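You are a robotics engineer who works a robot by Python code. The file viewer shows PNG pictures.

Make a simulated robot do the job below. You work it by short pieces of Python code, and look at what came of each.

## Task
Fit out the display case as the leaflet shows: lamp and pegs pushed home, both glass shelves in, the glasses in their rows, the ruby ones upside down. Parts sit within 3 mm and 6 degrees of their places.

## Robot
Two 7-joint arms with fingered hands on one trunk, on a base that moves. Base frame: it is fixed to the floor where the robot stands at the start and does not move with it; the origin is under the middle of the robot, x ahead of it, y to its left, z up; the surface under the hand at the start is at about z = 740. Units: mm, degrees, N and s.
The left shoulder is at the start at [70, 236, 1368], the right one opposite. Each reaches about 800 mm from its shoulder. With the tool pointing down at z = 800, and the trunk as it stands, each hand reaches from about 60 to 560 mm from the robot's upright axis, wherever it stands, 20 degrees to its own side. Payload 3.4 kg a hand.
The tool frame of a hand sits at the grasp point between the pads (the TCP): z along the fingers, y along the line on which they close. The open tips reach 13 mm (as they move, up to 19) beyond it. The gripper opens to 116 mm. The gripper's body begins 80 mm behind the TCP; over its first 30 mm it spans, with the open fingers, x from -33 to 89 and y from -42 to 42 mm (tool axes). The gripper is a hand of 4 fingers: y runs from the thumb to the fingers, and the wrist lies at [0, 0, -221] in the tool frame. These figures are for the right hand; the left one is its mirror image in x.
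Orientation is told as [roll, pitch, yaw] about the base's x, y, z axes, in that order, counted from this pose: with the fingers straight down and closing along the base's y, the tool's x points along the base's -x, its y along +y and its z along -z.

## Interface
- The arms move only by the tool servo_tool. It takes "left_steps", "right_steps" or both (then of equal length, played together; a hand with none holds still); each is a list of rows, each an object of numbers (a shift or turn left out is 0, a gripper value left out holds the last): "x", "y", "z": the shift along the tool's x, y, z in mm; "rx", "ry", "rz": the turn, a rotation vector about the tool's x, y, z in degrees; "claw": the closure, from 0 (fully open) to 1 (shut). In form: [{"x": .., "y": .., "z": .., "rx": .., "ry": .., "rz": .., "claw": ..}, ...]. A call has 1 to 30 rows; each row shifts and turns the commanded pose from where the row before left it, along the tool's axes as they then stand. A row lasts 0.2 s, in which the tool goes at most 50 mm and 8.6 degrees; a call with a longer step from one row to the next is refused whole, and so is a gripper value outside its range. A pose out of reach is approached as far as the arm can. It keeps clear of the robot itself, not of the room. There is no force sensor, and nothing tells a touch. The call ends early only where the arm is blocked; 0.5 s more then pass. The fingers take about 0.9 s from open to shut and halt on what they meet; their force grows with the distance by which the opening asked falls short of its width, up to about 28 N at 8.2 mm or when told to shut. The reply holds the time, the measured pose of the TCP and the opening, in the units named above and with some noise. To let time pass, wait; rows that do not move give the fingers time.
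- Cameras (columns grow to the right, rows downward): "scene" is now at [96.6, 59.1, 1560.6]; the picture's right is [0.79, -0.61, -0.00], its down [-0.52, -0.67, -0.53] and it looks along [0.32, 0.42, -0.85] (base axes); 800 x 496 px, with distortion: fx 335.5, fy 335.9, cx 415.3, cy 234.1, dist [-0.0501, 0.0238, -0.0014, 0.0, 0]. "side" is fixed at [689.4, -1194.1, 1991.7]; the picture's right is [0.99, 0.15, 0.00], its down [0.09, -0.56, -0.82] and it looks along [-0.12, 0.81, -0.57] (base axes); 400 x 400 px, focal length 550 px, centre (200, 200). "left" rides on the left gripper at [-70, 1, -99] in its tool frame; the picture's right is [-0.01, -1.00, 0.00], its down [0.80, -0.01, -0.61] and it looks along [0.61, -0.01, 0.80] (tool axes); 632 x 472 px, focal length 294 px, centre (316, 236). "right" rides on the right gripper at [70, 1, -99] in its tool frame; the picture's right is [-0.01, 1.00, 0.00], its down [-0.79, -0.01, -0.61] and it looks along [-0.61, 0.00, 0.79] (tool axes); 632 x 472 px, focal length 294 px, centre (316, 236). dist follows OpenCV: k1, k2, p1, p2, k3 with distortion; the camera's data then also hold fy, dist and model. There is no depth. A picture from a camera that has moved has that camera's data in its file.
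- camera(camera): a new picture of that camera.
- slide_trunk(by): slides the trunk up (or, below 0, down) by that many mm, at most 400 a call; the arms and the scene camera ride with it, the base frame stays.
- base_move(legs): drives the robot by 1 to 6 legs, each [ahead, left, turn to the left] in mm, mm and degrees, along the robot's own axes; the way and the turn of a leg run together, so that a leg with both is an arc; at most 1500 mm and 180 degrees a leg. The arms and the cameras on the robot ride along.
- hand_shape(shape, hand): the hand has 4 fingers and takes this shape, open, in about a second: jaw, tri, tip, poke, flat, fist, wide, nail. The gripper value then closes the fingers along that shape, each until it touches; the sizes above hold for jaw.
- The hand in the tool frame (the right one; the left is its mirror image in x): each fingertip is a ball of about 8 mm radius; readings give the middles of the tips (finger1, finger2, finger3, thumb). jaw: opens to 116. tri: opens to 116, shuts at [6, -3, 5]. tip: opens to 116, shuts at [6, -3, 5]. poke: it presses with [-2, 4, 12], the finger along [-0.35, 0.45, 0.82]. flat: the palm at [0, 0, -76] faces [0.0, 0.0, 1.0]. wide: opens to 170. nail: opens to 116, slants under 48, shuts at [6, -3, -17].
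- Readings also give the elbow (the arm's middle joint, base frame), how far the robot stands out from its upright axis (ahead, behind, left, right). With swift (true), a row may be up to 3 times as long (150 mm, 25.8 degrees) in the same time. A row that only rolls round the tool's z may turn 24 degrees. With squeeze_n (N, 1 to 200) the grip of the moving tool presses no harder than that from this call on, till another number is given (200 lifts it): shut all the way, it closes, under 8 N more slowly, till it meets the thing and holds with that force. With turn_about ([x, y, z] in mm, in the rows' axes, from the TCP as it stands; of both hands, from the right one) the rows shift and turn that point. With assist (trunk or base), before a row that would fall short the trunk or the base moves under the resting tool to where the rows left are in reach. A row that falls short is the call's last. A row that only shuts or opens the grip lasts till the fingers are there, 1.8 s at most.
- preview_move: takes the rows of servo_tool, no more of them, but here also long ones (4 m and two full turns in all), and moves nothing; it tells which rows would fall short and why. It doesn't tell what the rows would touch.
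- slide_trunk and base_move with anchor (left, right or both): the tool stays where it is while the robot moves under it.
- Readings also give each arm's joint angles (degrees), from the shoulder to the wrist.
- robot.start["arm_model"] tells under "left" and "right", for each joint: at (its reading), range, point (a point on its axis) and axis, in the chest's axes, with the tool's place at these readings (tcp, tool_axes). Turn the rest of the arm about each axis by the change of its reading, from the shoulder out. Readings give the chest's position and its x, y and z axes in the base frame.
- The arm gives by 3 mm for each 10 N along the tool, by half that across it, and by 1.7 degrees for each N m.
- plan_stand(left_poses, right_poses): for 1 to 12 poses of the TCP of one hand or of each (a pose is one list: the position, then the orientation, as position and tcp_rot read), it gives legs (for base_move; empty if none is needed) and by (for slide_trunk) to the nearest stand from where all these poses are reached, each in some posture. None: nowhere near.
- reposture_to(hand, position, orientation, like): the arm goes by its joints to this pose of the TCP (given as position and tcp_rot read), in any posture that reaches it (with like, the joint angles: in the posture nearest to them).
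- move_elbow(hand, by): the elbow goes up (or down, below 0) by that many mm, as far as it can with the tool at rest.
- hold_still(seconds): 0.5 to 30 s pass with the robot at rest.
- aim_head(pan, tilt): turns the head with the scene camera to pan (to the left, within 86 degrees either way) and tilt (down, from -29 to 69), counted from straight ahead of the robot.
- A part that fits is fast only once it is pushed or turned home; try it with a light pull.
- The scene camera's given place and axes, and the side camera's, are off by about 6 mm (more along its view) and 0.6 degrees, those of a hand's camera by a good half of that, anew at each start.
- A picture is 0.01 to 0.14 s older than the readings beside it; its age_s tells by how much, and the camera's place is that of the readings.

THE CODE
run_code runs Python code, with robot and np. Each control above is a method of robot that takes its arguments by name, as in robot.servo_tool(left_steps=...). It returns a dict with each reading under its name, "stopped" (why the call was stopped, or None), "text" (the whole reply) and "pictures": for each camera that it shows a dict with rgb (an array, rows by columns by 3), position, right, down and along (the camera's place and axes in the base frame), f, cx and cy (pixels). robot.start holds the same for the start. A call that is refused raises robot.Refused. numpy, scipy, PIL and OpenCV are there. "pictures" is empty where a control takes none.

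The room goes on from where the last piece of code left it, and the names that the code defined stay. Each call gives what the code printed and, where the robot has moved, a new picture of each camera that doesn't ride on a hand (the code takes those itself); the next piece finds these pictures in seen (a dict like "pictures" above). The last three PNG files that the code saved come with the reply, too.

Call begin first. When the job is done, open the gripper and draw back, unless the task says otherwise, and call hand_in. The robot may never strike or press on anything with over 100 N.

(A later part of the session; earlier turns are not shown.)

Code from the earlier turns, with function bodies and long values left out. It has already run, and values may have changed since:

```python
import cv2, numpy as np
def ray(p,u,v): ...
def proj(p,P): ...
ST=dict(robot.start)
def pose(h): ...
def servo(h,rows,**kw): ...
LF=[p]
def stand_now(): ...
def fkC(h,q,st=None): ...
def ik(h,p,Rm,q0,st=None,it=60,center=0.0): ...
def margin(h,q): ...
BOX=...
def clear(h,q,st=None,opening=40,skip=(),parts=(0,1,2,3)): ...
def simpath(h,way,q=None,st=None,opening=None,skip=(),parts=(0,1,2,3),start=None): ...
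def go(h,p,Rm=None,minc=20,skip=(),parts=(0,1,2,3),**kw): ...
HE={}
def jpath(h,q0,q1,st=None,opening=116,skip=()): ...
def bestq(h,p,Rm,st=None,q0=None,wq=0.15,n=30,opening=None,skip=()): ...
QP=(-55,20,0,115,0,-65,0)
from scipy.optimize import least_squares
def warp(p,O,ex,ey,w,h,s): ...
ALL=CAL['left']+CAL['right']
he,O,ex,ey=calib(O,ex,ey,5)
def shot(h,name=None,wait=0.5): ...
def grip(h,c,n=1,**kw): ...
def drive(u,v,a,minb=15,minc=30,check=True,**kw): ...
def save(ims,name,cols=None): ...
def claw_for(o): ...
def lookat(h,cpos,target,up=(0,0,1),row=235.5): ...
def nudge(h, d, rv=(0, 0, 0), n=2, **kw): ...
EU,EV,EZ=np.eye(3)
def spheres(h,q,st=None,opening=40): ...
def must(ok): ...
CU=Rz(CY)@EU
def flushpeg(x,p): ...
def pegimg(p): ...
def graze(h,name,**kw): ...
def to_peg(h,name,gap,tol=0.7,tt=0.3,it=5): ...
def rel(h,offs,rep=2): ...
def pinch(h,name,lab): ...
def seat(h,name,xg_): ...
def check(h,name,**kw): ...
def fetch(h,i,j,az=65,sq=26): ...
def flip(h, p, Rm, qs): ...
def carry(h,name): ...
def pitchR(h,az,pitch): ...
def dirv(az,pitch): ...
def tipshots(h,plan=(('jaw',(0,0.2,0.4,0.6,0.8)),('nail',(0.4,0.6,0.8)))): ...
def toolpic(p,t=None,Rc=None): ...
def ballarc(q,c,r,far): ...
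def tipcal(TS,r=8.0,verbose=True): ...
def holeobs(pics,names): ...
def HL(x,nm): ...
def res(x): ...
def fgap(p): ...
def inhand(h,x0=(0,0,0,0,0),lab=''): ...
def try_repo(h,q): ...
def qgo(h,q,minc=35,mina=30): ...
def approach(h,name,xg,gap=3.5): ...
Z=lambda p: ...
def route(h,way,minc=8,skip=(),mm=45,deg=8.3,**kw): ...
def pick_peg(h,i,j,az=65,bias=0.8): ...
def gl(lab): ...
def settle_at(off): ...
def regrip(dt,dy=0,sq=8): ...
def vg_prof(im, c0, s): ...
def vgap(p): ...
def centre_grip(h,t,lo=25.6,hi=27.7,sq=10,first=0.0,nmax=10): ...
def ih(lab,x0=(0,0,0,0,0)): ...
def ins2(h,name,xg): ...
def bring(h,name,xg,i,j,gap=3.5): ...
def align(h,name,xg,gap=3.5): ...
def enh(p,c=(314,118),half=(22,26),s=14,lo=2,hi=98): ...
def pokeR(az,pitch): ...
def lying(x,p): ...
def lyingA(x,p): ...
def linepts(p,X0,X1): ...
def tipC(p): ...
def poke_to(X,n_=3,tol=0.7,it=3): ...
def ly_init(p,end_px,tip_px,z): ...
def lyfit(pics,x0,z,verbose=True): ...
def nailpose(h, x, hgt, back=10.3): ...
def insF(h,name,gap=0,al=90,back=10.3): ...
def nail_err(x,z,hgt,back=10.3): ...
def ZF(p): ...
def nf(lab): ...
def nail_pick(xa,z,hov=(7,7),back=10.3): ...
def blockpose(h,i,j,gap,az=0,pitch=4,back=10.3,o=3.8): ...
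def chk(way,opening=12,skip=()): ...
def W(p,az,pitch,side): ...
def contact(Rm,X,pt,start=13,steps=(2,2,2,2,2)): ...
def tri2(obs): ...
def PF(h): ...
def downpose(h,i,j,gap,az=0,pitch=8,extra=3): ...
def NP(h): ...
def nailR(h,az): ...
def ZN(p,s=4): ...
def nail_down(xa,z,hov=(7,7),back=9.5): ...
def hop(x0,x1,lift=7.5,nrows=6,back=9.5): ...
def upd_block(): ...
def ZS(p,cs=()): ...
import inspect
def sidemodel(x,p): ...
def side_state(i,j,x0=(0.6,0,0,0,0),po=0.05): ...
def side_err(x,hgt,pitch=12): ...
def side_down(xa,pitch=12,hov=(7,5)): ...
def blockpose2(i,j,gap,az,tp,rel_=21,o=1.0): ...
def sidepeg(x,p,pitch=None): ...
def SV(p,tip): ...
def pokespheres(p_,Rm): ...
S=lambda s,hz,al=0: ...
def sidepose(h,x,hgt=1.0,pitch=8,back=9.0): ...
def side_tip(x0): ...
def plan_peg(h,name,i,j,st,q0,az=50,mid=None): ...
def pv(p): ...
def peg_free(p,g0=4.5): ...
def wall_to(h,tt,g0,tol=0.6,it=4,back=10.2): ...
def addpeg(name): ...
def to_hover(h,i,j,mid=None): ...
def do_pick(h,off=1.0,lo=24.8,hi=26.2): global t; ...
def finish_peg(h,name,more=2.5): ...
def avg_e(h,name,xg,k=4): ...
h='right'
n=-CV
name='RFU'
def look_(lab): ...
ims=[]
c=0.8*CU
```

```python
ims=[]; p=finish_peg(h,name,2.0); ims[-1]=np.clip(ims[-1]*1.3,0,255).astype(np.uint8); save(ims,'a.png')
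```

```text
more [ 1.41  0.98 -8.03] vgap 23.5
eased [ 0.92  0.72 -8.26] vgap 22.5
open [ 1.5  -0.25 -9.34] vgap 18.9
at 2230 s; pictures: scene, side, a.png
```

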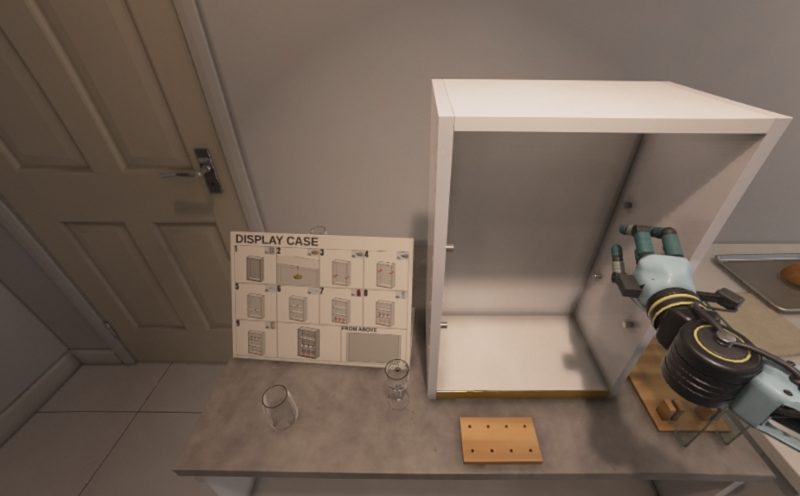

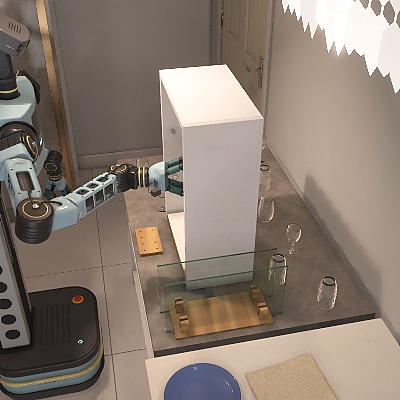

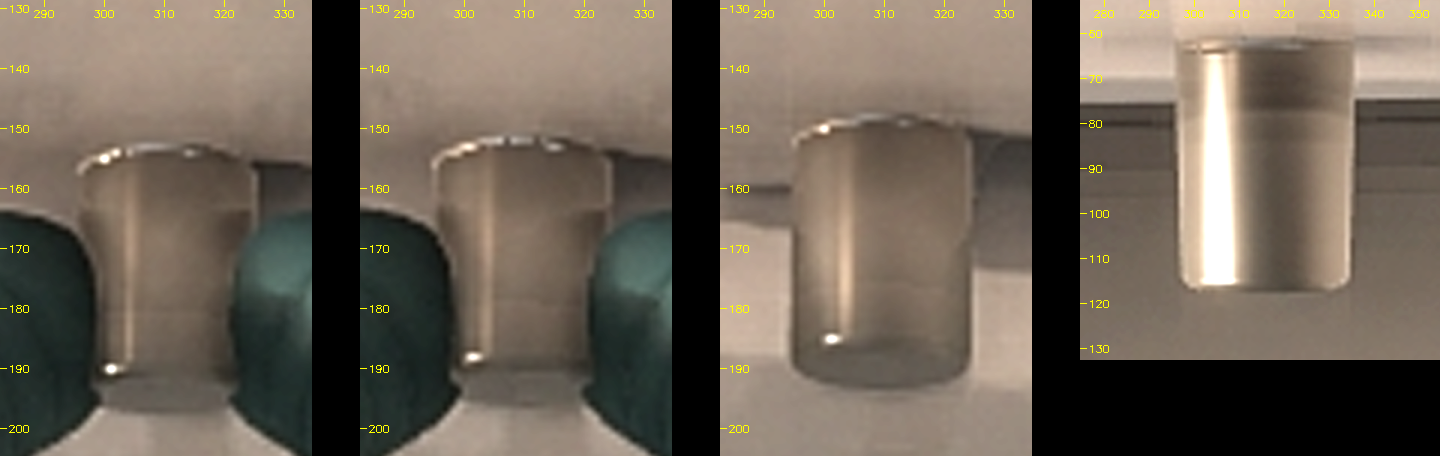

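```python
p0,Ra=pose(h); must(go(h,p0-70*n-60*CU,minc=5,quiet=True))
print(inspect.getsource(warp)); print(type(ALL),len(ALL),type(LF),len(LF)); print(O,ex,ey)
L_=list(ALL.values()) if isinstance(ALL,dict) else ALL
for k,p in enumerate(L_):
    c=O+ex*190+ey*255; print(k,p.get('h'),np.round(p['position']),np.round(np.linalg.norm(p['position']-c)),np.round(proj(p,c)))
```

```text
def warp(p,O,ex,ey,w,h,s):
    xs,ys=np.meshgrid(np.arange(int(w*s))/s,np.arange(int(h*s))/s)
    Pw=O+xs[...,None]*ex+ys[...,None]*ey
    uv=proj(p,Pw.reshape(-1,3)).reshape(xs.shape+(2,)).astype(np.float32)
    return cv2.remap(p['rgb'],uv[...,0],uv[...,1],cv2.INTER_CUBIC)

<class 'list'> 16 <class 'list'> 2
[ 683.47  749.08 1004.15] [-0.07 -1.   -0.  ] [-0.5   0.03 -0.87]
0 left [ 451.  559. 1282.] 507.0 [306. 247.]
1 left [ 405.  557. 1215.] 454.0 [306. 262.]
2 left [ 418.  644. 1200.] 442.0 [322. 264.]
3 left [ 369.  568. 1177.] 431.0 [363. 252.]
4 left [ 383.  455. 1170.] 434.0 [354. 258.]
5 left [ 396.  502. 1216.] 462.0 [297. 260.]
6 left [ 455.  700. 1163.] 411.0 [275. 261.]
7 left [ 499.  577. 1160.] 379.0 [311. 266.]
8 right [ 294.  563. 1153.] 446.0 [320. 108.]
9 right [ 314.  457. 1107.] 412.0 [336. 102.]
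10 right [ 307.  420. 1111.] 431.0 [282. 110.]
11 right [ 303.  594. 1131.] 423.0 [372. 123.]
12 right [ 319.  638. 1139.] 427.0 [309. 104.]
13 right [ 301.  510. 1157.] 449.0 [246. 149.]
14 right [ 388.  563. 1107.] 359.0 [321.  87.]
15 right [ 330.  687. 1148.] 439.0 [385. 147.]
at 2232 s; pictures: scene, side
```

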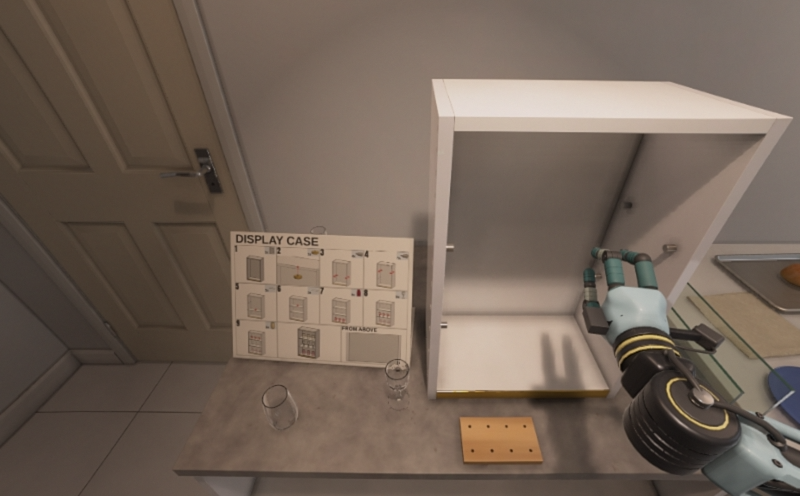

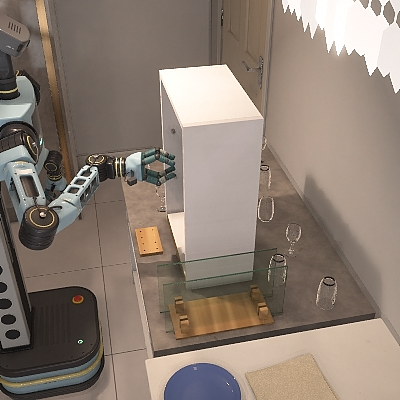

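```python
h='left'; LN=np.cross(ex,ey); LN=LN*np.sign(LN[2])/np.linalg.norm(LN); print(LN)
LEAFB=('leaf0','leaf1','leaf2','leaf3','leaf4')
def leafclear(h,q,op=22):
    S=spheres(h,q,None,op); return round(float(((S[:,:3]-O)@LN-S[:,3]).min()),1)
def leafpose(a,b,d,row=110,tilt=0,side=0):
    T=O+a*ex+b*ey; dirn=LN*np.cos(np.radians(tilt))+ey*np.sin(np.radians(tilt))+ex*np.tan(np.radians(side)); dirn/=np.linalg.norm(dirn)
    return lookat(h,T+d*dirn,T,up=ey,row=row)
qs=None
for a,b,d,row in[(177,255,200,110),(177,255,130,110),(177,255,115,100),(177,255,110,90),(255,180,110,90),(358,180,110,90),(55,258,110,90),(330,262,130,100)]:
    pp,Rm=leafpose(a,b,d,row); q=bestq(h,pp,Rm,q0=qs,opening=22,skip=LEAFB,n=12)
    if q is None: print(a,b,d,None); continue
    qs=q; print(a,b,d,np.round(pp),np.round(q),round(margin(h,q)),clear(h,q,None,22,LEAFB),leafclear(h,q))
```

```text
[-0.86  0.06  0.5 ]
177 255 200 [489. 583. 864.] [ 13.  42. -26. 105.  22. -55. -60.] 39 (11.4, 'T1', 2) 70.3
177 255 130 [550. 579. 829.] [ 25.  34. -33.  85.  23. -48. -65.] 57 (-17.0, 'T1', 2) 0.3
177 255 115 [563. 578. 825.] [ 27.  33. -35.  81.  22. -44. -64.] 56 (-7.9, 'T1', 2) -13.0
177 255 110 [568. 577. 826.] [ 28.  33. -36.  80.  21. -42. -63.] 56 (-3.5, 'T1', 2) -16.2
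255 180 110 [600. 497. 891.] [ 39.  24. -40.  79.  16. -54. -58.] 47 (63.3, 'T1', 2) -16.2
358 180 110 [593. 394. 891.] [ 44.  13. -50.  74.   7. -59. -46.] 36 (15.5, 'W1', 2) -16.2
55 258 110 [574. 699. 823.] [ 37.  48. -48.  68.  49. -27. -77.] 66 (56.9, 'counter', 3) -16.2
330 262 130 [537. 426. 826.] [ 33.  22. -52.  85.   4. -56. -40.] 45 (-12.0, 'W1', 3) 2.0
at 2232 s; pictures: none, as the robot has not moved
```

```python
def handS(h,p,Rm,op):
    S=[]; sx=1 if h=='right' else -1
    for loc,r in [((0,0,-221),52),((0,0,-175),44),((0,0,-140),38),((0,12,-105),36),((0,-12,-105),36),((78,0,-108),17),((65,0,-125),10),((-44,0,-90),14),((-44,0,-112),14)]: S.append((*(p+Rm@(np.array(loc)*[sx,1,1])),r))
    ky=np.interp(op,[0,28,56,116,170],[40,47,54,62,72]); kz=np.interp(op,[0,56,116,170],[-38,-44,-50,-60]); ty=op/2+8
    for x in(-19,19):
        for s in(-1,1):
            S+=[(*(p+Rm@np.array([x,s*ty,5])),8.5),(*(p+Rm@np.array([x,s*(ty+ky)/2,(5+kz)/2])),10),(*(p+Rm@np.array([x,s*ky,kz])),12)]
    return np.array(S)
def boxclear(S,skip=()):
    best=(1e9,'')
    for nm,(lo,hi) in BOX.items():
        if nm in skip: continue
        d=(np.linalg.norm(np.maximum(0,np.maximum(np.array(lo)-S[:,:3],S[:,:3]-np.array(hi))),axis=1)-S[:,3]).min(); best=min(best,(round(float(d),1),nm))
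    return best
def fakepic(h,p,Rm):
    M=Rm@HE[h][1]; return dict(position=p+Rm@HE[h][0],right=M[:,0],down=M[:,1],along=M[:,2],f=294.,cx=315.5,cy=235.5)
def leafsearch(a,b,ha,hb,op=100,N=3000,seed=0,rolls=(-60,60)):
    rs=np.random.RandomState(seed); T=O+a*ex+b*ey; out=[]
    cs=np.array([T+sa*ha*ex+sb*hb*ey for sa in(-1,1) for sb in(-1,1)])
    for k in range(N):
        d=rs.uniform(85,170); tilt=rs.uniform(-35,15); side=rs.uniform(-35,35); row=rs.uniform(70,200); ro=np.radians(rs.uniform(*rolls))
        dirn=LN+ey*np.tan(np.radians(tilt))+ex*np.tan(np.radians(side)); dirn/=np.linalg.norm(dirn)
        pp,Rm=lookat(h,T+d*dirn,T,up=ey*np.cos(ro)+ex*np.sin(ro),row=row); S=handS(h,pp,Rm,op)
        if ((S[:,:3]-O)@LN-S[:,3]).min()<9 or boxclear(S,LEAFB)[0]<12: continue
        f=fakepic(h,pp,Rm); uv=proj(f,cs)
        if uv[:,1].min()<5 or uv[:,1].max()>330 or np.abs(uv[:,0]-315).max()>170: continue
        J=np.array([proj(f,T+ex)-proj(f,T),proj(f,T+ey)-proj(f,T)]); out.append((np.linalg.svd(J)[1].min(),pp,Rm,(d,tilt,side,row,np.degrees(ro))))
    out.sort(key=lambda o:-o[0]); return out
res_=leafsearch(177,257,28,38)
for o in res_[:5]:
    q=bestq(h,o[1],o[2],q0=qs,opening=100,skip=LEAFB,n=8); print(round(o[0],2),np.round(o[3]),None if q is None else (np.round(q),clear(h,q,None,100,LEAFB),leafclear(h,q,100)))
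```

```text
2.0 [158. -12.  -4. 114.  46.] (array([ 29.,  42., -31.,  78.,  60., -50., -46.]), (20.5, 'T1', 2), 9.9)
1.95 [157. -10.   8. 149. -31.] (array([ 47.,  33., -62.,  81.,  21., -74., -69.]), (14.3, 'T1', 2), 10.1)
1.92 [163. -14.  -3. 122.  29.] (array([ 36.,  42., -38.,  78.,  55., -57., -53.]), (28.0, 'T1', 2), 12.6)
1.9 [161. -13.  -1. 153.   5.] (array([ 43.,  40., -48.,  78.,  48., -64., -65.]), (23.6, 'T1', 2), 13.6)
1.86 [169.  -8.  -3. 124.  10.] (array([ 34.,  46., -43.,  88.,  44., -54., -58.]), (15.0, 'T1', 2), 27.2)
at 2232 s; pictures: none, as the robot has not moved
```

```python
grip(h,claw_for(100),n=1,squeeze_n=200)
pp,Rm=leafpose(177,225,215,150,tilt=-12); q=bestq(h,pp,Rm,q0=qs,opening=100,skip=LEAFB,n=8); print(np.round(q),clear(h,q,None,100),jpath(h,np.array(ST['left_joint angles'],float),q,opening=100))
for qm in([-20,50,-10,130,20,-55,-50],[0,60,-25,135,20,-55,-55],[-30,55,0,135,20,-40,-55]):
    qm=np.array(qm,float); print(jpath(h,np.array(ST['left_joint angles'],float),qm,opening=100),jpath(h,qm,q,opening=100),fkC(h,qm)[0])
```

```text
[ 45.  47. -48.  94.  48. -73. -60.] (46.8, 'leaf2', 3) (-36.0, 'T1', 2)
(3.6, 'T1', 3) (-6.2, 'T1', 3) [353.31 573.58 850.24]
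(-6.3, 'T1', 3) (26.9, 'T1', 3) [387.69 519.79 928.28]
(0.9, 'T1', 3) (3.2, 'T1', 3) [362.79 568.91 905.11]
at 2234 s; pictures: scene, side
```

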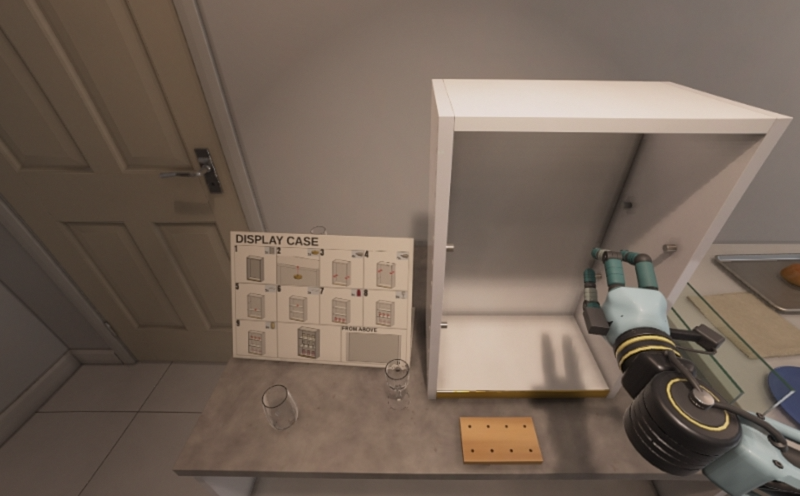

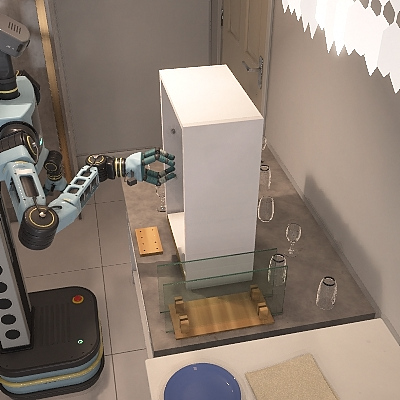

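```python
st0=tuple(stand_now()); qh,ok=ik(h,pp+[-30,0,90],Rm,q,st0); print(np.round(qh))
must(drive(-340,313,0,minc=10)); must(qgo('right',QP)); must(qgo('left',qh)); must(drive(st0[0],st0[1],0,minc=15))
must(go(h,pp,Rm,minc=20,quiet=True)); p=shot(h); LP=[p]
save([p['rgb'][::-1,::-1].copy(),warp(p,O+ey*130,ex,ey,420,175,2.5)],'a.png')
```

```text
[ 49.  53. -43. 106.  55. -85. -56.]
base [-341.46  314.82    0.4 ]
  q [-40.  30.  -8. 120.  -5. -66. -19.] f 0.8
  q [-54.  19.   0. 115.  -0. -65.  -1.] f 1
  q [ 29.  47. -34. 108.  44. -81. -45.] f 0.8
  q [ 49.  53. -43. 106.  55. -85. -56.] f 1
base [-79.61 314.6   -0.4 ]
at 2249 s; pictures: scene, side
```

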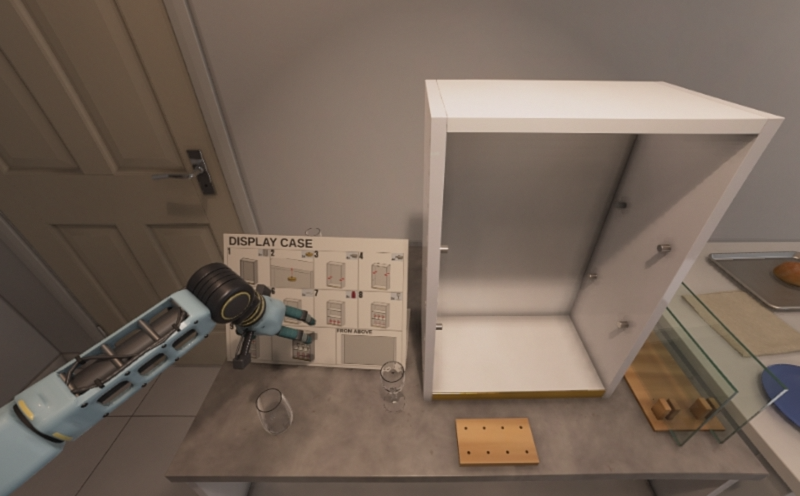

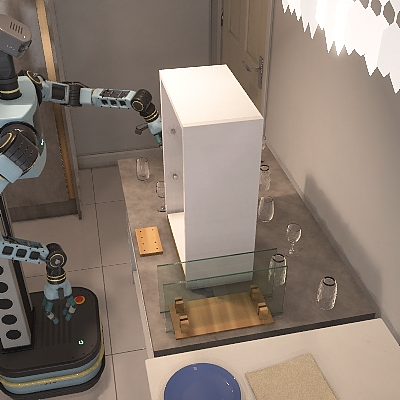

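```python
save([warp(p,O+ey*120,ex,ey,420,185,3.5)],'a.png'); save([p['rgb']],'b.png')
```

```text
at 2249 s; pictures: a.png, b.png
```

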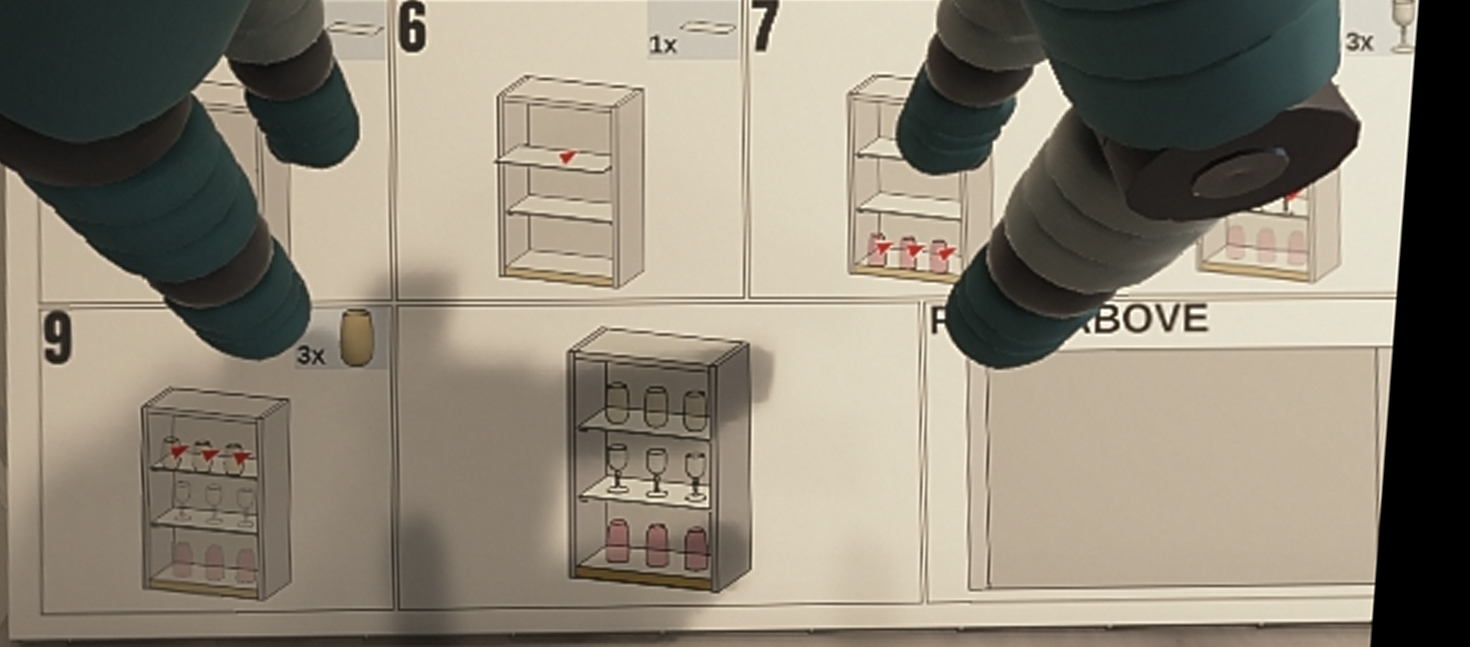

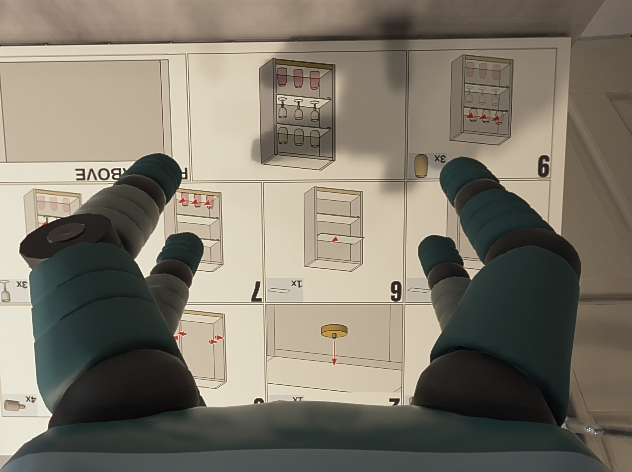

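```python
for a,b,d,row,tilt,side in[(188,240,215,130,-14,22),(188,240,215,130,-25,-15)]:
    pp,Rm=leafpose(a,b,d,row,tilt,side); must(go(h,pp,Rm,minc=12,quiet=True)); LP.append(shot(h))
def ecc(ref,im,H0=None,mode=cv2.MOTION_HOMOGRAPHY):
    f=lambda x:(lambda g:cv2.GaussianBlur(g,(0,0),1.2)-cv2.GaussianBlur(g,(0,0),7))(np.log(cv2.cvtColor(x,cv2.COLOR_RGB2GRAY).astype(np.float32)+10))
    a,b=f(ref),f(im)
    if H0 is None:
        (dx,dy),_=cv2.phaseCorrelate(a,b); H0=np.array([[1,0,dx],[0,1,dy],[0,0,1]],np.float32)
    cc,Hh=cv2.findTransformECC(a,b,H0.astype(np.float32),mode,(3,200,1e-6),None,1); return cc,Hh
# triangulate the drawing's centre and two other marks
for (a,b) in[(188,251),(62,261),(113,207)]:
    ws=[warp(p,O+ex*(a-32)+ey*(b-40),ex,ey,64,80,4) for p in LP]; obs=[]
    for p,w_ in zip(LP,ws):
        try: cc,Hh=ecc(ws[0],w_)
        except Exception as e: print('fail'); continue
        c=Hh@[128,160,1]; c=c[:2]/c[2]/4; obs.append((p,*proj(p,O+ex*(a-32+c[0])+ey*(b-40+c[1])))); print(round(cc,2),c-[32,40])
    A_=np.zeros((3,3)); b_=np.zeros(3)
    for p,u_,v_ in obs: o,d=ray(p,u_,v_); d=d/np.linalg.norm(d); Pm=np.eye(3)-np.outer(d,d); A_+=Pm; b_+=Pm@o
    X=np.linalg.solve(A_,b_); print((a,b),'off plane',(X-O)@LN,X)
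save([warp(p,O+ex*150+ey*205,ex,ey,76,92,6) for p in LP],'a.png')
```

```text
1.0 [-0. -0.]
0.89 [-0.77  0.39]
0.89 [0.32 0.05]
(188, 251) off plane 1.324915353378895 [544.78 569.96 787.8 ]
1.0 [ 0. -0.]
fail
fail
Traceback (most recent call last):
  File "code330", line 18, in <module>
    X=np.linalg.solve(A_,b_); print((a,b),'off plane',(X-O)@LN,X)
numpy.linalg.LinAlgError: Singular matrix
at 2254 s; pictures: scene, side
```

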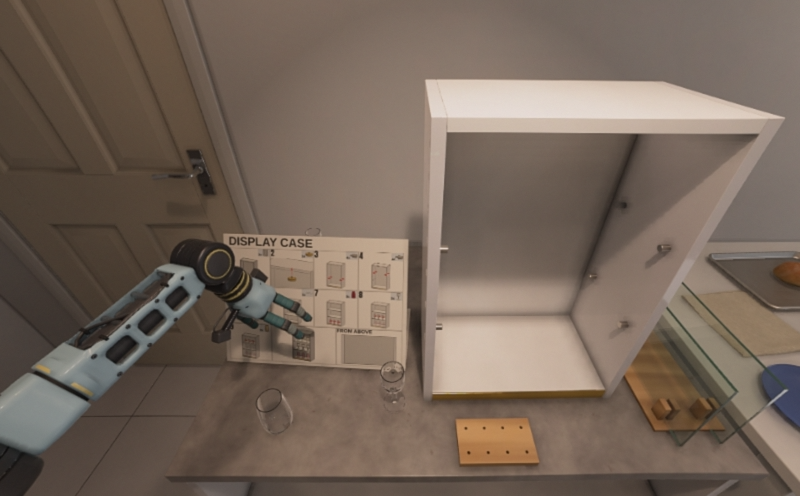

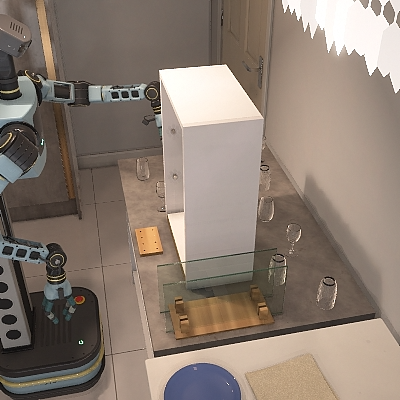

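```python
O=O+1.3*LN
def leafsearch(a,b,ha,hb,op=0,N=6000,seed=0,rolls=(-110,110),rmax=152):
    rs=np.random.RandomState(seed); T=O+a*ex+b*ey; out=[]
    cs=np.array([T+sa*ha*ex+sb*hb*ey for sa in(-1,1) for sb in(-1,1)])
    for k in range(N):
        d=rs.uniform(70,160); tilt=rs.uniform(-35,15); side=rs.uniform(-35,35); row=rs.uniform(50,110); ro=np.radians(rs.uniform(*rolls))
        dirn=LN+ey*np.tan(np.radians(tilt))+ex*np.tan(np.radians(side)); dirn/=np.linalg.norm(dirn)
        pp,Rm=lookat(h,T+d*dirn,T,up=ey*np.cos(ro)+ex*np.sin(ro),row=row)
        f=fakepic(h,pp,Rm); uv=proj(f,cs)
        if uv[:,1].min()<3 or uv[:,1].max()>rmax or np.abs(uv[:,0]-315).max()>300: continue
        S=handS(h,pp,Rm,op)
        if ((S[:,:3]-O)@LN-S[:,3]).min()<8 or boxclear(S,LEAFB)[0]<12: continue
        J=np.array([proj(f,T+ex)-proj(f,T),proj(f,T+ey)-proj(f,T)]); out.append((np.linalg.svd(J)[1].min(),pp,Rm,(d,tilt,side,row,np.degrees(ro))))
    out.sort(key=lambda o:-o[0]); return out
CAND={}
for nm,args in(('whole',(188,251,27,39)),('low',(188,275,27,16)),('mid',(188,251,27,16)),('top',(188,228,27,16))):
    res_=leafsearch(*args,N=9000); CAND[nm]=[]
    for o in res_[:8]:
        ok,c,q,mm=simpath(h,[(o[1]+25*LN,o[2]),(o[1],o[2])],opening=0,skip=LEAFB)
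        if ok and c[0]>10 and mm>5: CAND[nm].append(o); print(nm,round(o[0],2),np.round(o[3]),c,np.round(q),leafclear(h,q,0))
```

```text
low 2.14 [159. -18.  12.  53.  -8.] (12.8, 'T1', 2) [ 41.  37. -55.  88.  20. -68. -48.] 10.6
low 2.02 [141.  -9. -30.  78. -14.] (20.3, 'T1', 2) [  29.   44.  -36.   73.   84.  -43. -129.] 9.1
low 2.01 [141.  -2.  33.  72.   3.] (17.5, 'T1', 2) [ 38.  26. -61.  80. -11. -79. -17.] 8.2
low 2.0 [148.  -2.  25.  95.   8.] (11.6, 'T1', 2) [ 33.  32. -55.  88.  -3. -72. -19.] 15.5
mid 2.24 [138.  -0.  25.  66.   1.] (15.1, 'T1', 2) [ 36.  31. -57.  86.  -9. -72. -23.] 9.5
mid 2.23 [153. -13.   9.  54.  -5.] (19.9, 'T1', 2) [ 39.  39. -52.  90.  19. -64. -47.] 12.8
mid 2.21 [151. -10.  -7.  69.  -9.] (12.2, 'T1', 2) [ 34.  46. -46.  91.  38. -48. -71.] 16.2
mid 2.19 [151. -13.  -1.  88.   9.] (19.8, 'T1', 2) [ 36.  43. -44.  86.  40. -55. -55.] 9.3
mid 2.18 [147. -13.  12.  81.  23.] (18.0, 'T1', 2) [ 35.  39. -45.  88.  24. -63. -28.] 9.5
mid 2.18 [154. -11.  -6.  75.  21.] (18.7, 'T1', 2) [ 31.  46. -38.  86.  48. -48. -53.] 14.1
top 2.4 [131.   7.  22.  67.   5.] (10.3, 'T1', 2) [ 31.  33. -52.  89. -15. -65. -19.] 13.4
top 2.34 [142.  -5.   5.  77.  -3.] (15.7, 'T1', 2) [ 36.  41. -49.  92.  18. -56. -47.] 11.2
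top 2.29 [148.  -5.  -9.  55.  -0.] (19.6, 'T1', 2) [ 30.  47. -40.  92.  40. -41. -66.] 20.2
top 2.29 [126.  15. -30.  83. -25.] (10.4, 'T1', 2) [  20.   46.  -34.   81.  100.  -19. -155.] 14.7
top 2.29 [146. -11.  -5.  74.  -6.] (32.8, 'T1', 2) [ 39.  43. -47.  87.  38. -53. -68.] 9.0
at 2254 s; pictures: none, as the robot has not moved
```

```python
grip(h,claw_for(4),n=2,squeeze_n=5); LC=[]
for o in [CAND['mid'][2],CAND['mid'][3],CAND['mid'][1],CAND['low'][0],CAND['top'][1],CAND['mid'][4]]:
    pp,Rm=o[1]+2*LN,o[2]; p0,Ra=pose(h)
    if not route(h,[(p0+15*LN,Ra),(pp+15*LN,Rm),(pp,Rm)],minc=8,skip=LEAFB,mm=25,deg=6): continue
    LC.append(shot(h))
    for d in [(0.7*ex+0.5*LN),(-0.9*ey+0.5*LN),(-1.1*ex+0.4*ey)]:
        nudge(h,d,rv=np.random.normal(size=3)*0.15,n=1); LC.append(shot(h))
print(len(LC)); save([warp(p,O+ex*150+ey*205,ex,ey,76,92,6) for p in LC[::4]],'a.png',cols=3)
```

```text
24
at 2291 s; pictures: scene, side, a.png
```

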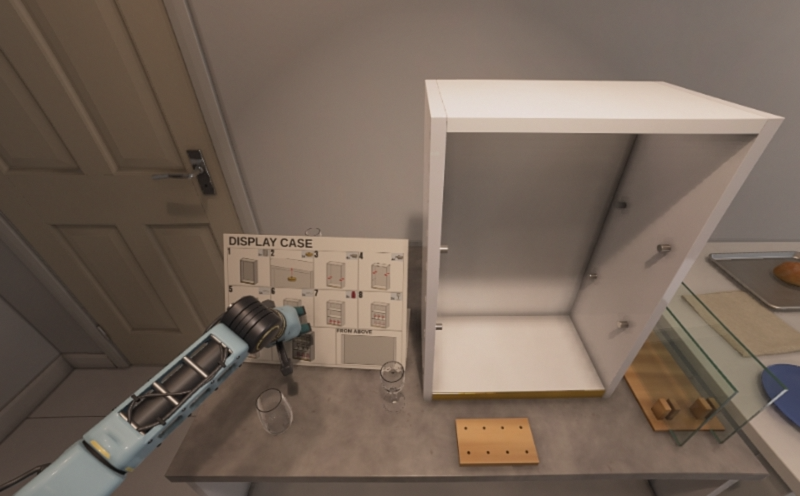

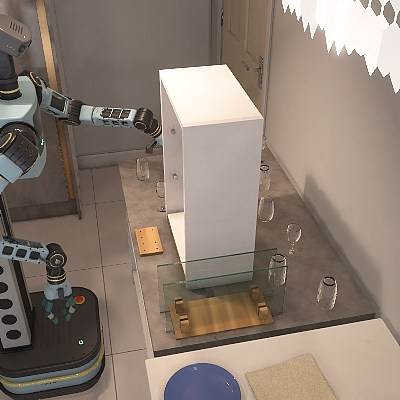

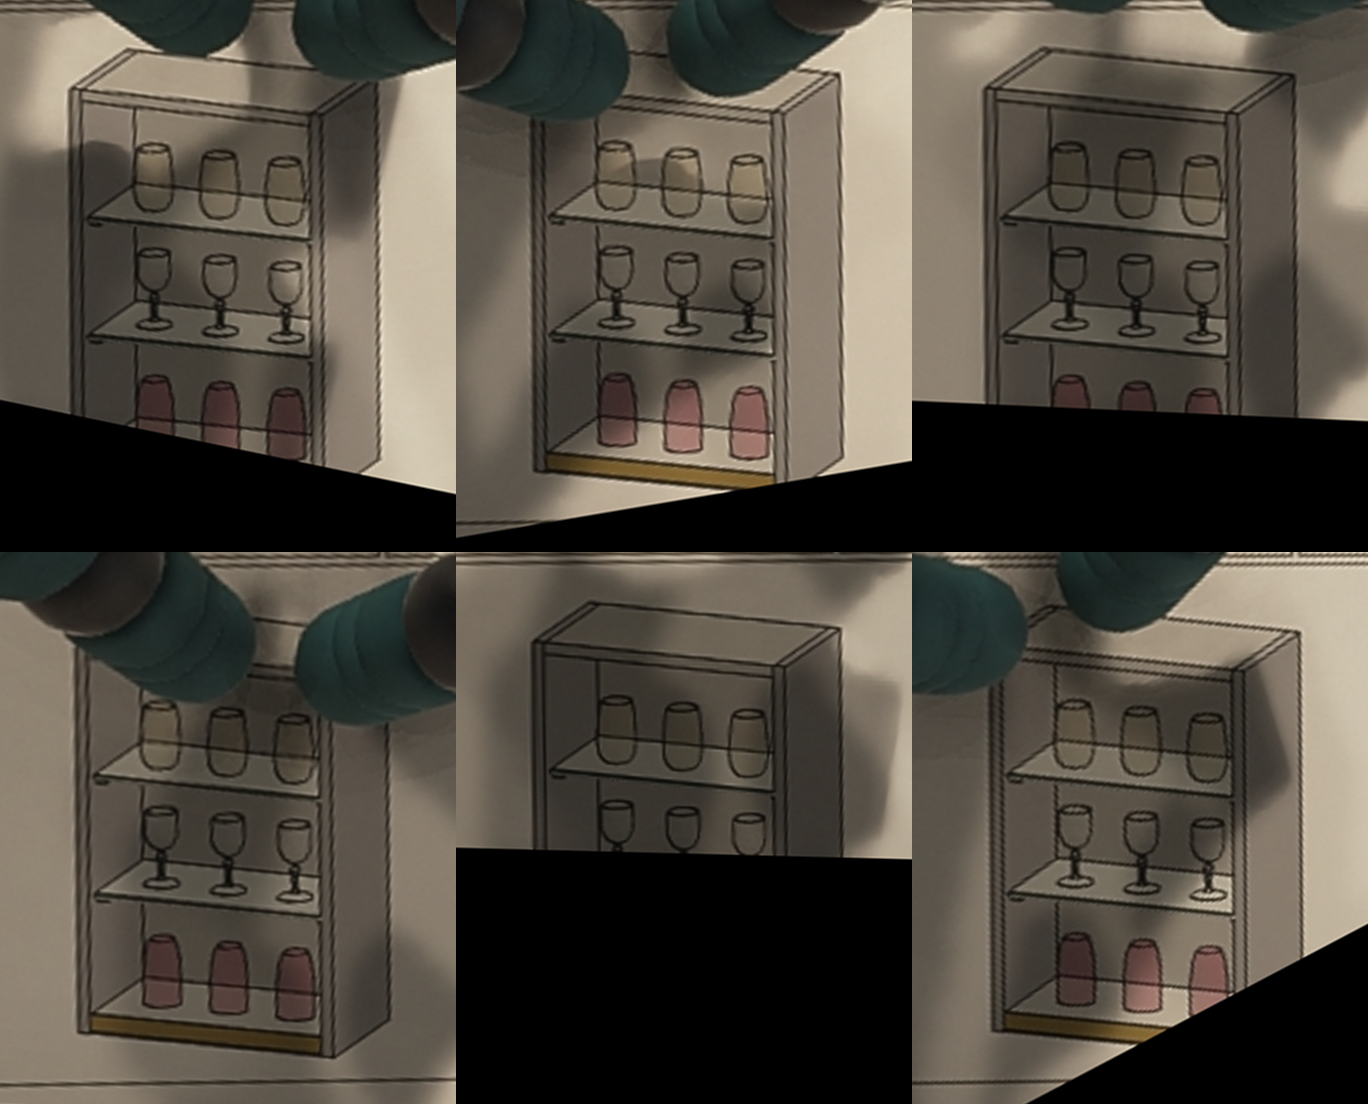

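```python
SC=12; O2=O+ex*155+ey*207; Wd,Hd=66,88
def wmask(p):
    im=p['rgb'].astype(int); fing=((im[...,1]-im[...,0]>8)&(im[...,2]-im[...,0]>6)).astype(np.uint8)
    fing=cv2.morphologyEx(fing,cv2.MORPH_OPEN,np.ones((3,3))); fing=cv2.dilate(fing,np.ones((9,9)))
    m=np.ones(fing.shape,np.uint8)*255; m[fing>0]=0; m[:3]=0; m[:,:3]=0; m[:,-3:]=0
    if p in LC if False else any(p is k for k in LC): m[178:]=0
    q=dict(p); q['rgb']=np.dstack([m]*3); return (warp(q,O2,ex,ey,Wd,Hd,SC)[...,0]>250).astype(np.uint8)
def hpf(w_,m):
    g=np.log(cv2.cvtColor(w_,cv2.COLOR_RGB2GRAY).astype(np.float32)+8); m=m.astype(np.float32)
    lo=cv2.GaussianBlur(g*m,(0,0),14)/(cv2.GaussianBlur(m,(0,0),14)+1e-4); return (g-lo)*m
PIC=LP+LC; Ws=[warp(p,O2,ex,ey,Wd,Hd,SC) for p in PIC]; Ms=[wmask(p) for p in PIC]; Gs=[hpf(w_,m) for w_,m in zip(Ws,Ms)]
ref=Gs[0]; Hs=[None]*len(PIC)
for it in range(2):
    acc=np.zeros_like(ref); wt=np.zeros_like(ref); col=np.zeros(ref.shape+(3,),np.float32); ccs=[]
    for k,(g,m) in enumerate(zip(Gs,Ms)):
        a_=cv2.GaussianBlur(ref,(0,0),3 if it==0 else 1.5); b_=cv2.GaussianBlur(g,(0,0),3 if it==0 else 1.5)
        if Hs[k] is None:
            r=cv2.matchTemplate(cv2.copyMakeBorder(b_,40,40,40,40,cv2.BORDER_CONSTANT),a_,cv2.TM_CCORR); dy,dx=np.unravel_index(r.argmax(),r.shape); Hs[k]=np.array([[1,0,dx-40],[0,1,dy-40],[0,0,1]],np.float32)
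        try: cc,Hs[k]=cv2.findTransformECC(a_,b_,Hs[k],cv2.MOTION_HOMOGRAPHY,(3,60,1e-5),cv2.erode(m,np.ones((15,15))),1)
        except Exception as e: ccs.append(0); continue
        ccs.append(round(cc,2)); fl=cv2.INTER_LINEAR|cv2.WARP_INVERSE_MAP; sz=ref.shape[::-1]
        mm=cv2.warpPerspective(cv2.GaussianBlur(cv2.erode(m,np.ones((21,21))).astype(np.float32),(0,0),4),Hs[k],sz,flags=fl)*(0.15 if k<3 else 1)
        acc+=cv2.warpPerspective(g,Hs[k],sz,flags=fl)*mm; wt+=mm; col+=cv2.warpPerspective(Ws[k],Hs[k],sz,flags=fl)*mm[...,None]
    ref=acc/(wt+1e-6); print(ccs)
STK=ref; COL=col/(wt[...,None]+1e-6)
# mild sharpening
sh=STK+1.5*(STK-cv2.GaussianBlur(STK,(0,0),3))
G8=np.clip(190+sh*200,0,255).astype(np.uint8); PS={'rgb':np.dstack([G8]*3)}
save([PS['rgb'],np.clip(COL*1.5,0,255).astype(np.uint8)],'a.png')
```

```text
[1.0, 0.85, 0.85, 0.86, 0.86, 0.84, 0.87, 0.89, 0.89, 0.89, 0.88, 0.89, 0.88, 0.89, 0.88, 0.9, 0.9, 0.89, 0.9, 0.88, 0.88, 0.88, 0.88, 0.9, 0.89, 0.89, 0.89]
[0.87, 0.88, 0.86, 0.96, 0.95, 0.94, 0.96, 0.98, 0.97, 0.97, 0.97, 0.98, 0.98, 0.98, 0.97, 0.97, 0.98, 0.97, 0.98, 0.98, 0.98, 0.98, 0.98, 0.99, 0.98, 0.99, 0.98]
at 2291 s; pictures: a.png
```

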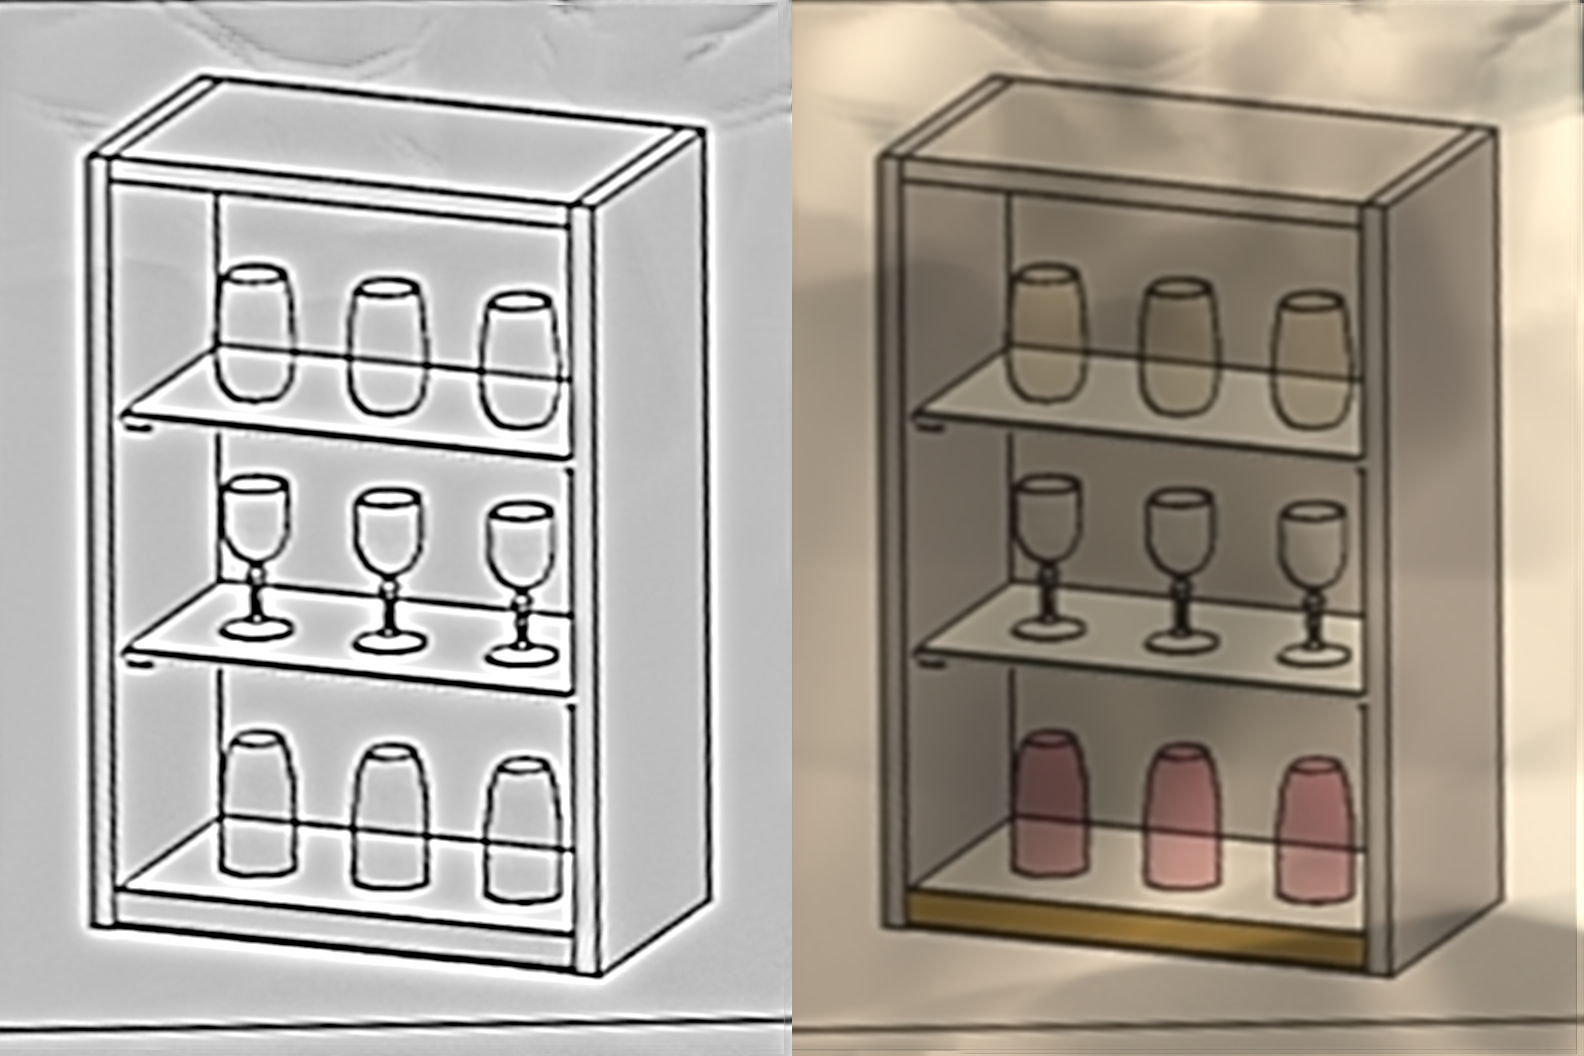

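```python
from scipy.ndimage import map_coordinates
RI=cv2.GaussianBlur(STK,(0,0),1.0)
# affine init from corners; case frame: x depth from the front, y left, z up from the counter
Wo,Dp,Hh_=400.,228.,587.
P3=np.array([(0,200,587),(0,-200,587),(228,-200,587),(228,200,587),(0,200,0),(0,-200,0),(228,-200,0)],float)
P2=np.array([(88,155),(594,208),(704,130),(201,76),(91,925),(599,975),(711,899)],float)
Aff=np.linalg.lstsq(np.c_[P3,np.ones(7)],P2,rcond=None)[0]; print(Aff.T,np.c_[P3,np.ones(7)]@Aff-P2)
def dproj(c,P):
    P=np.atleast_2d(P); uv=np.c_[P,np.ones(len(P))]@c[:8].reshape(4,2); d=uv-[400,530]
    return np.array([400,530])+d/(1+d@c[8:10]*1e-5)[:,None]
def ridge(uv,nrm,rg=5):
    ss=np.arange(-rg,rg+.01,0.25); Q=uv[:,None]+ss[None,:,None]*nrm[:,None]; v=map_coordinates(RI,[Q[...,1],Q[...,0]],order=3)
    k=v.argmin(1); ok=(k>0)&(k<len(ss)-1)&(v.min(1)<-0.1); kk=np.clip(k,1,len(ss)-2); r=np.arange(len(k))
    den=v[r,kk-1]-2*v[r,kk]+v[r,kk+1]; off=ss[kk]+0.25*0.5*(v[r,kk-1]-v[r,kk+1])/np.where(np.abs(den)<1e-9,1,den)
    return uv+off[:,None]*nrm,ok
PN=['tw','tr','xb','zf','xf','sx0','sx1','sy','z1','z2']; g0=np.array([18,18,212,29.5,4,12,202,179,210,389.5])
def dlines(g):
    tw,tr,xb,zf,xf,sx0,sx1,sy,z1,z2=g; yo=200; yi=200-tw; D=228; Hc=587; L=[]
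    def S(a,b,n=20,t0=0.08,t1=0.92): L.append(np.array(a,float)+np.linspace(t0,t1,n)[:,None]*(np.array(b,float)-a))
    for y in(yo,-yo): S((0,y,0),(0,y,Hc),40); S((0,y,Hc),(D,y,Hc))
    for y in(yi,-yi): S((0,y,40),(0,y,Hc-30),40); S((0,y,Hc),(D,y,Hc))
    S((0,yi,Hc),(0,-yi,Hc)); S((0,yi,Hc-tr),(0,-yi,Hc-tr)); S((D,yi,Hc),(D,-yi,Hc)); S((D,-yo,0),(D,-yo,Hc),40); S((0,-yo,0),(D,-yo,0))
    S((xb,yi,zf),(xb,-100,zf)); S((xb,yi,zf),(xb,yi,140),10); S((xb,yi,460),(xb,yi,505),8); S((xf,yi,zf),(xb,yi,zf)); S((xf,yi,zf),(xf,-yi,zf))
    for z in(z1,z2): S((sx0,sy,z),(sx1,sy,z),12,0.15,0.85); S((sx1,sy,z),(sx1,-100,z)); 
    return L
def dfit(model,x0,prior,rgs=(6,4,3),verbose=True):
    x=np.array(x0,float); x0=x.copy()
    for rg in rgs:
        dat=[]
        for uv in model(x):
            t_=np.gradient(uv,axis=0); t_/=np.linalg.norm(t_,axis=1)[:,None]; nr=np.c_[-t_[:,1],t_[:,0]]; e,ok=ridge(uv,nr,rg); dat.append((e,ok,nr))
        f=lambda x:np.concatenate([((uv-e)*nr).sum(1)[ok] for uv,(e,ok,nr) in zip(model(x),dat)])
        so=least_squares(lambda x:np.r_[f(x),(x-x0)/prior],x,loss='cauchy',f_scale=0.7); x=so.x
    r=f(x)
    if verbose: print('n',len(r),'med',np.median(np.abs(r)).round(2),'per line',[round(float(np.median(((uv-e)*nr).sum(1)[ok])),1) if ok.any() else None for uv,(e,ok,nr) in zip(model(x),dat)])
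    return x
x=dfit(lambda x:[dproj(x[:10],l) for l in dlines(x[10:])],np.r_[Aff.ravel(),0,0,g0],np.r_[[1]*6,20,20,3,3,[3]*7,0.3,4,4]); DC=x[:10]; DG=x[10:]
np.set_printoptions(precision=3,suppress=True); print(DC[:8].reshape(4,2).T,DC[8:],dict(zip(PN,DG.round(1)))); np.set_printoptions(precision=2,suppress=True)
im=PS['rgb'].copy()
for l in dlines(DG): cv2.polylines(im,[np.round(dproj(DC,l)*16).astype(np.int32)],False,(255,0,0),1,cv2.LINE_AA,4)
save([im],'a.png')
```

```text
[[  0.49  -1.26  -0.01 345.31]
 [ -0.34  -0.13  -1.31 950.25]] [[-0.25 -0.  ]
 [-0.38 -0.5 ]
 [ 1.75 -0.5 ]
 [-1.12  1.  ]
 [ 1.38 -1.  ]
 [-0.75  1.5 ]
 [-0.62 -0.5 ]]
n 495 med 0.25 per line [-0.3, -0.2, -0.4, -1.3, 0.8, -0.3, 1.2, 0.0, 0.4, 0.0, 0.3, 0.1, -0.0, 0.2, -0.1, 0.5, -0.1, -0.0, -0.0, -0.0, -0.0, 0.0]
[[  0.491  -1.26   -0.008 345.145]
 [ -0.343  -0.127  -1.314 952.269]] [ 0.708 -0.074] {'tw': np.float64(17.1), 'tr': np.float64(17.3), 'xb': np.float64(216.5), 'zf': np.float64(30.6), 'xf': np.float64(0.7), 'sx0': np.float64(12.0), 'sx1': np.float64(207.8), 'sy': np.float64(179.0), 'z1': np.float64(211.8), 'z2': np.float64(391.5)}
at 2291 s; pictures: a.png
```

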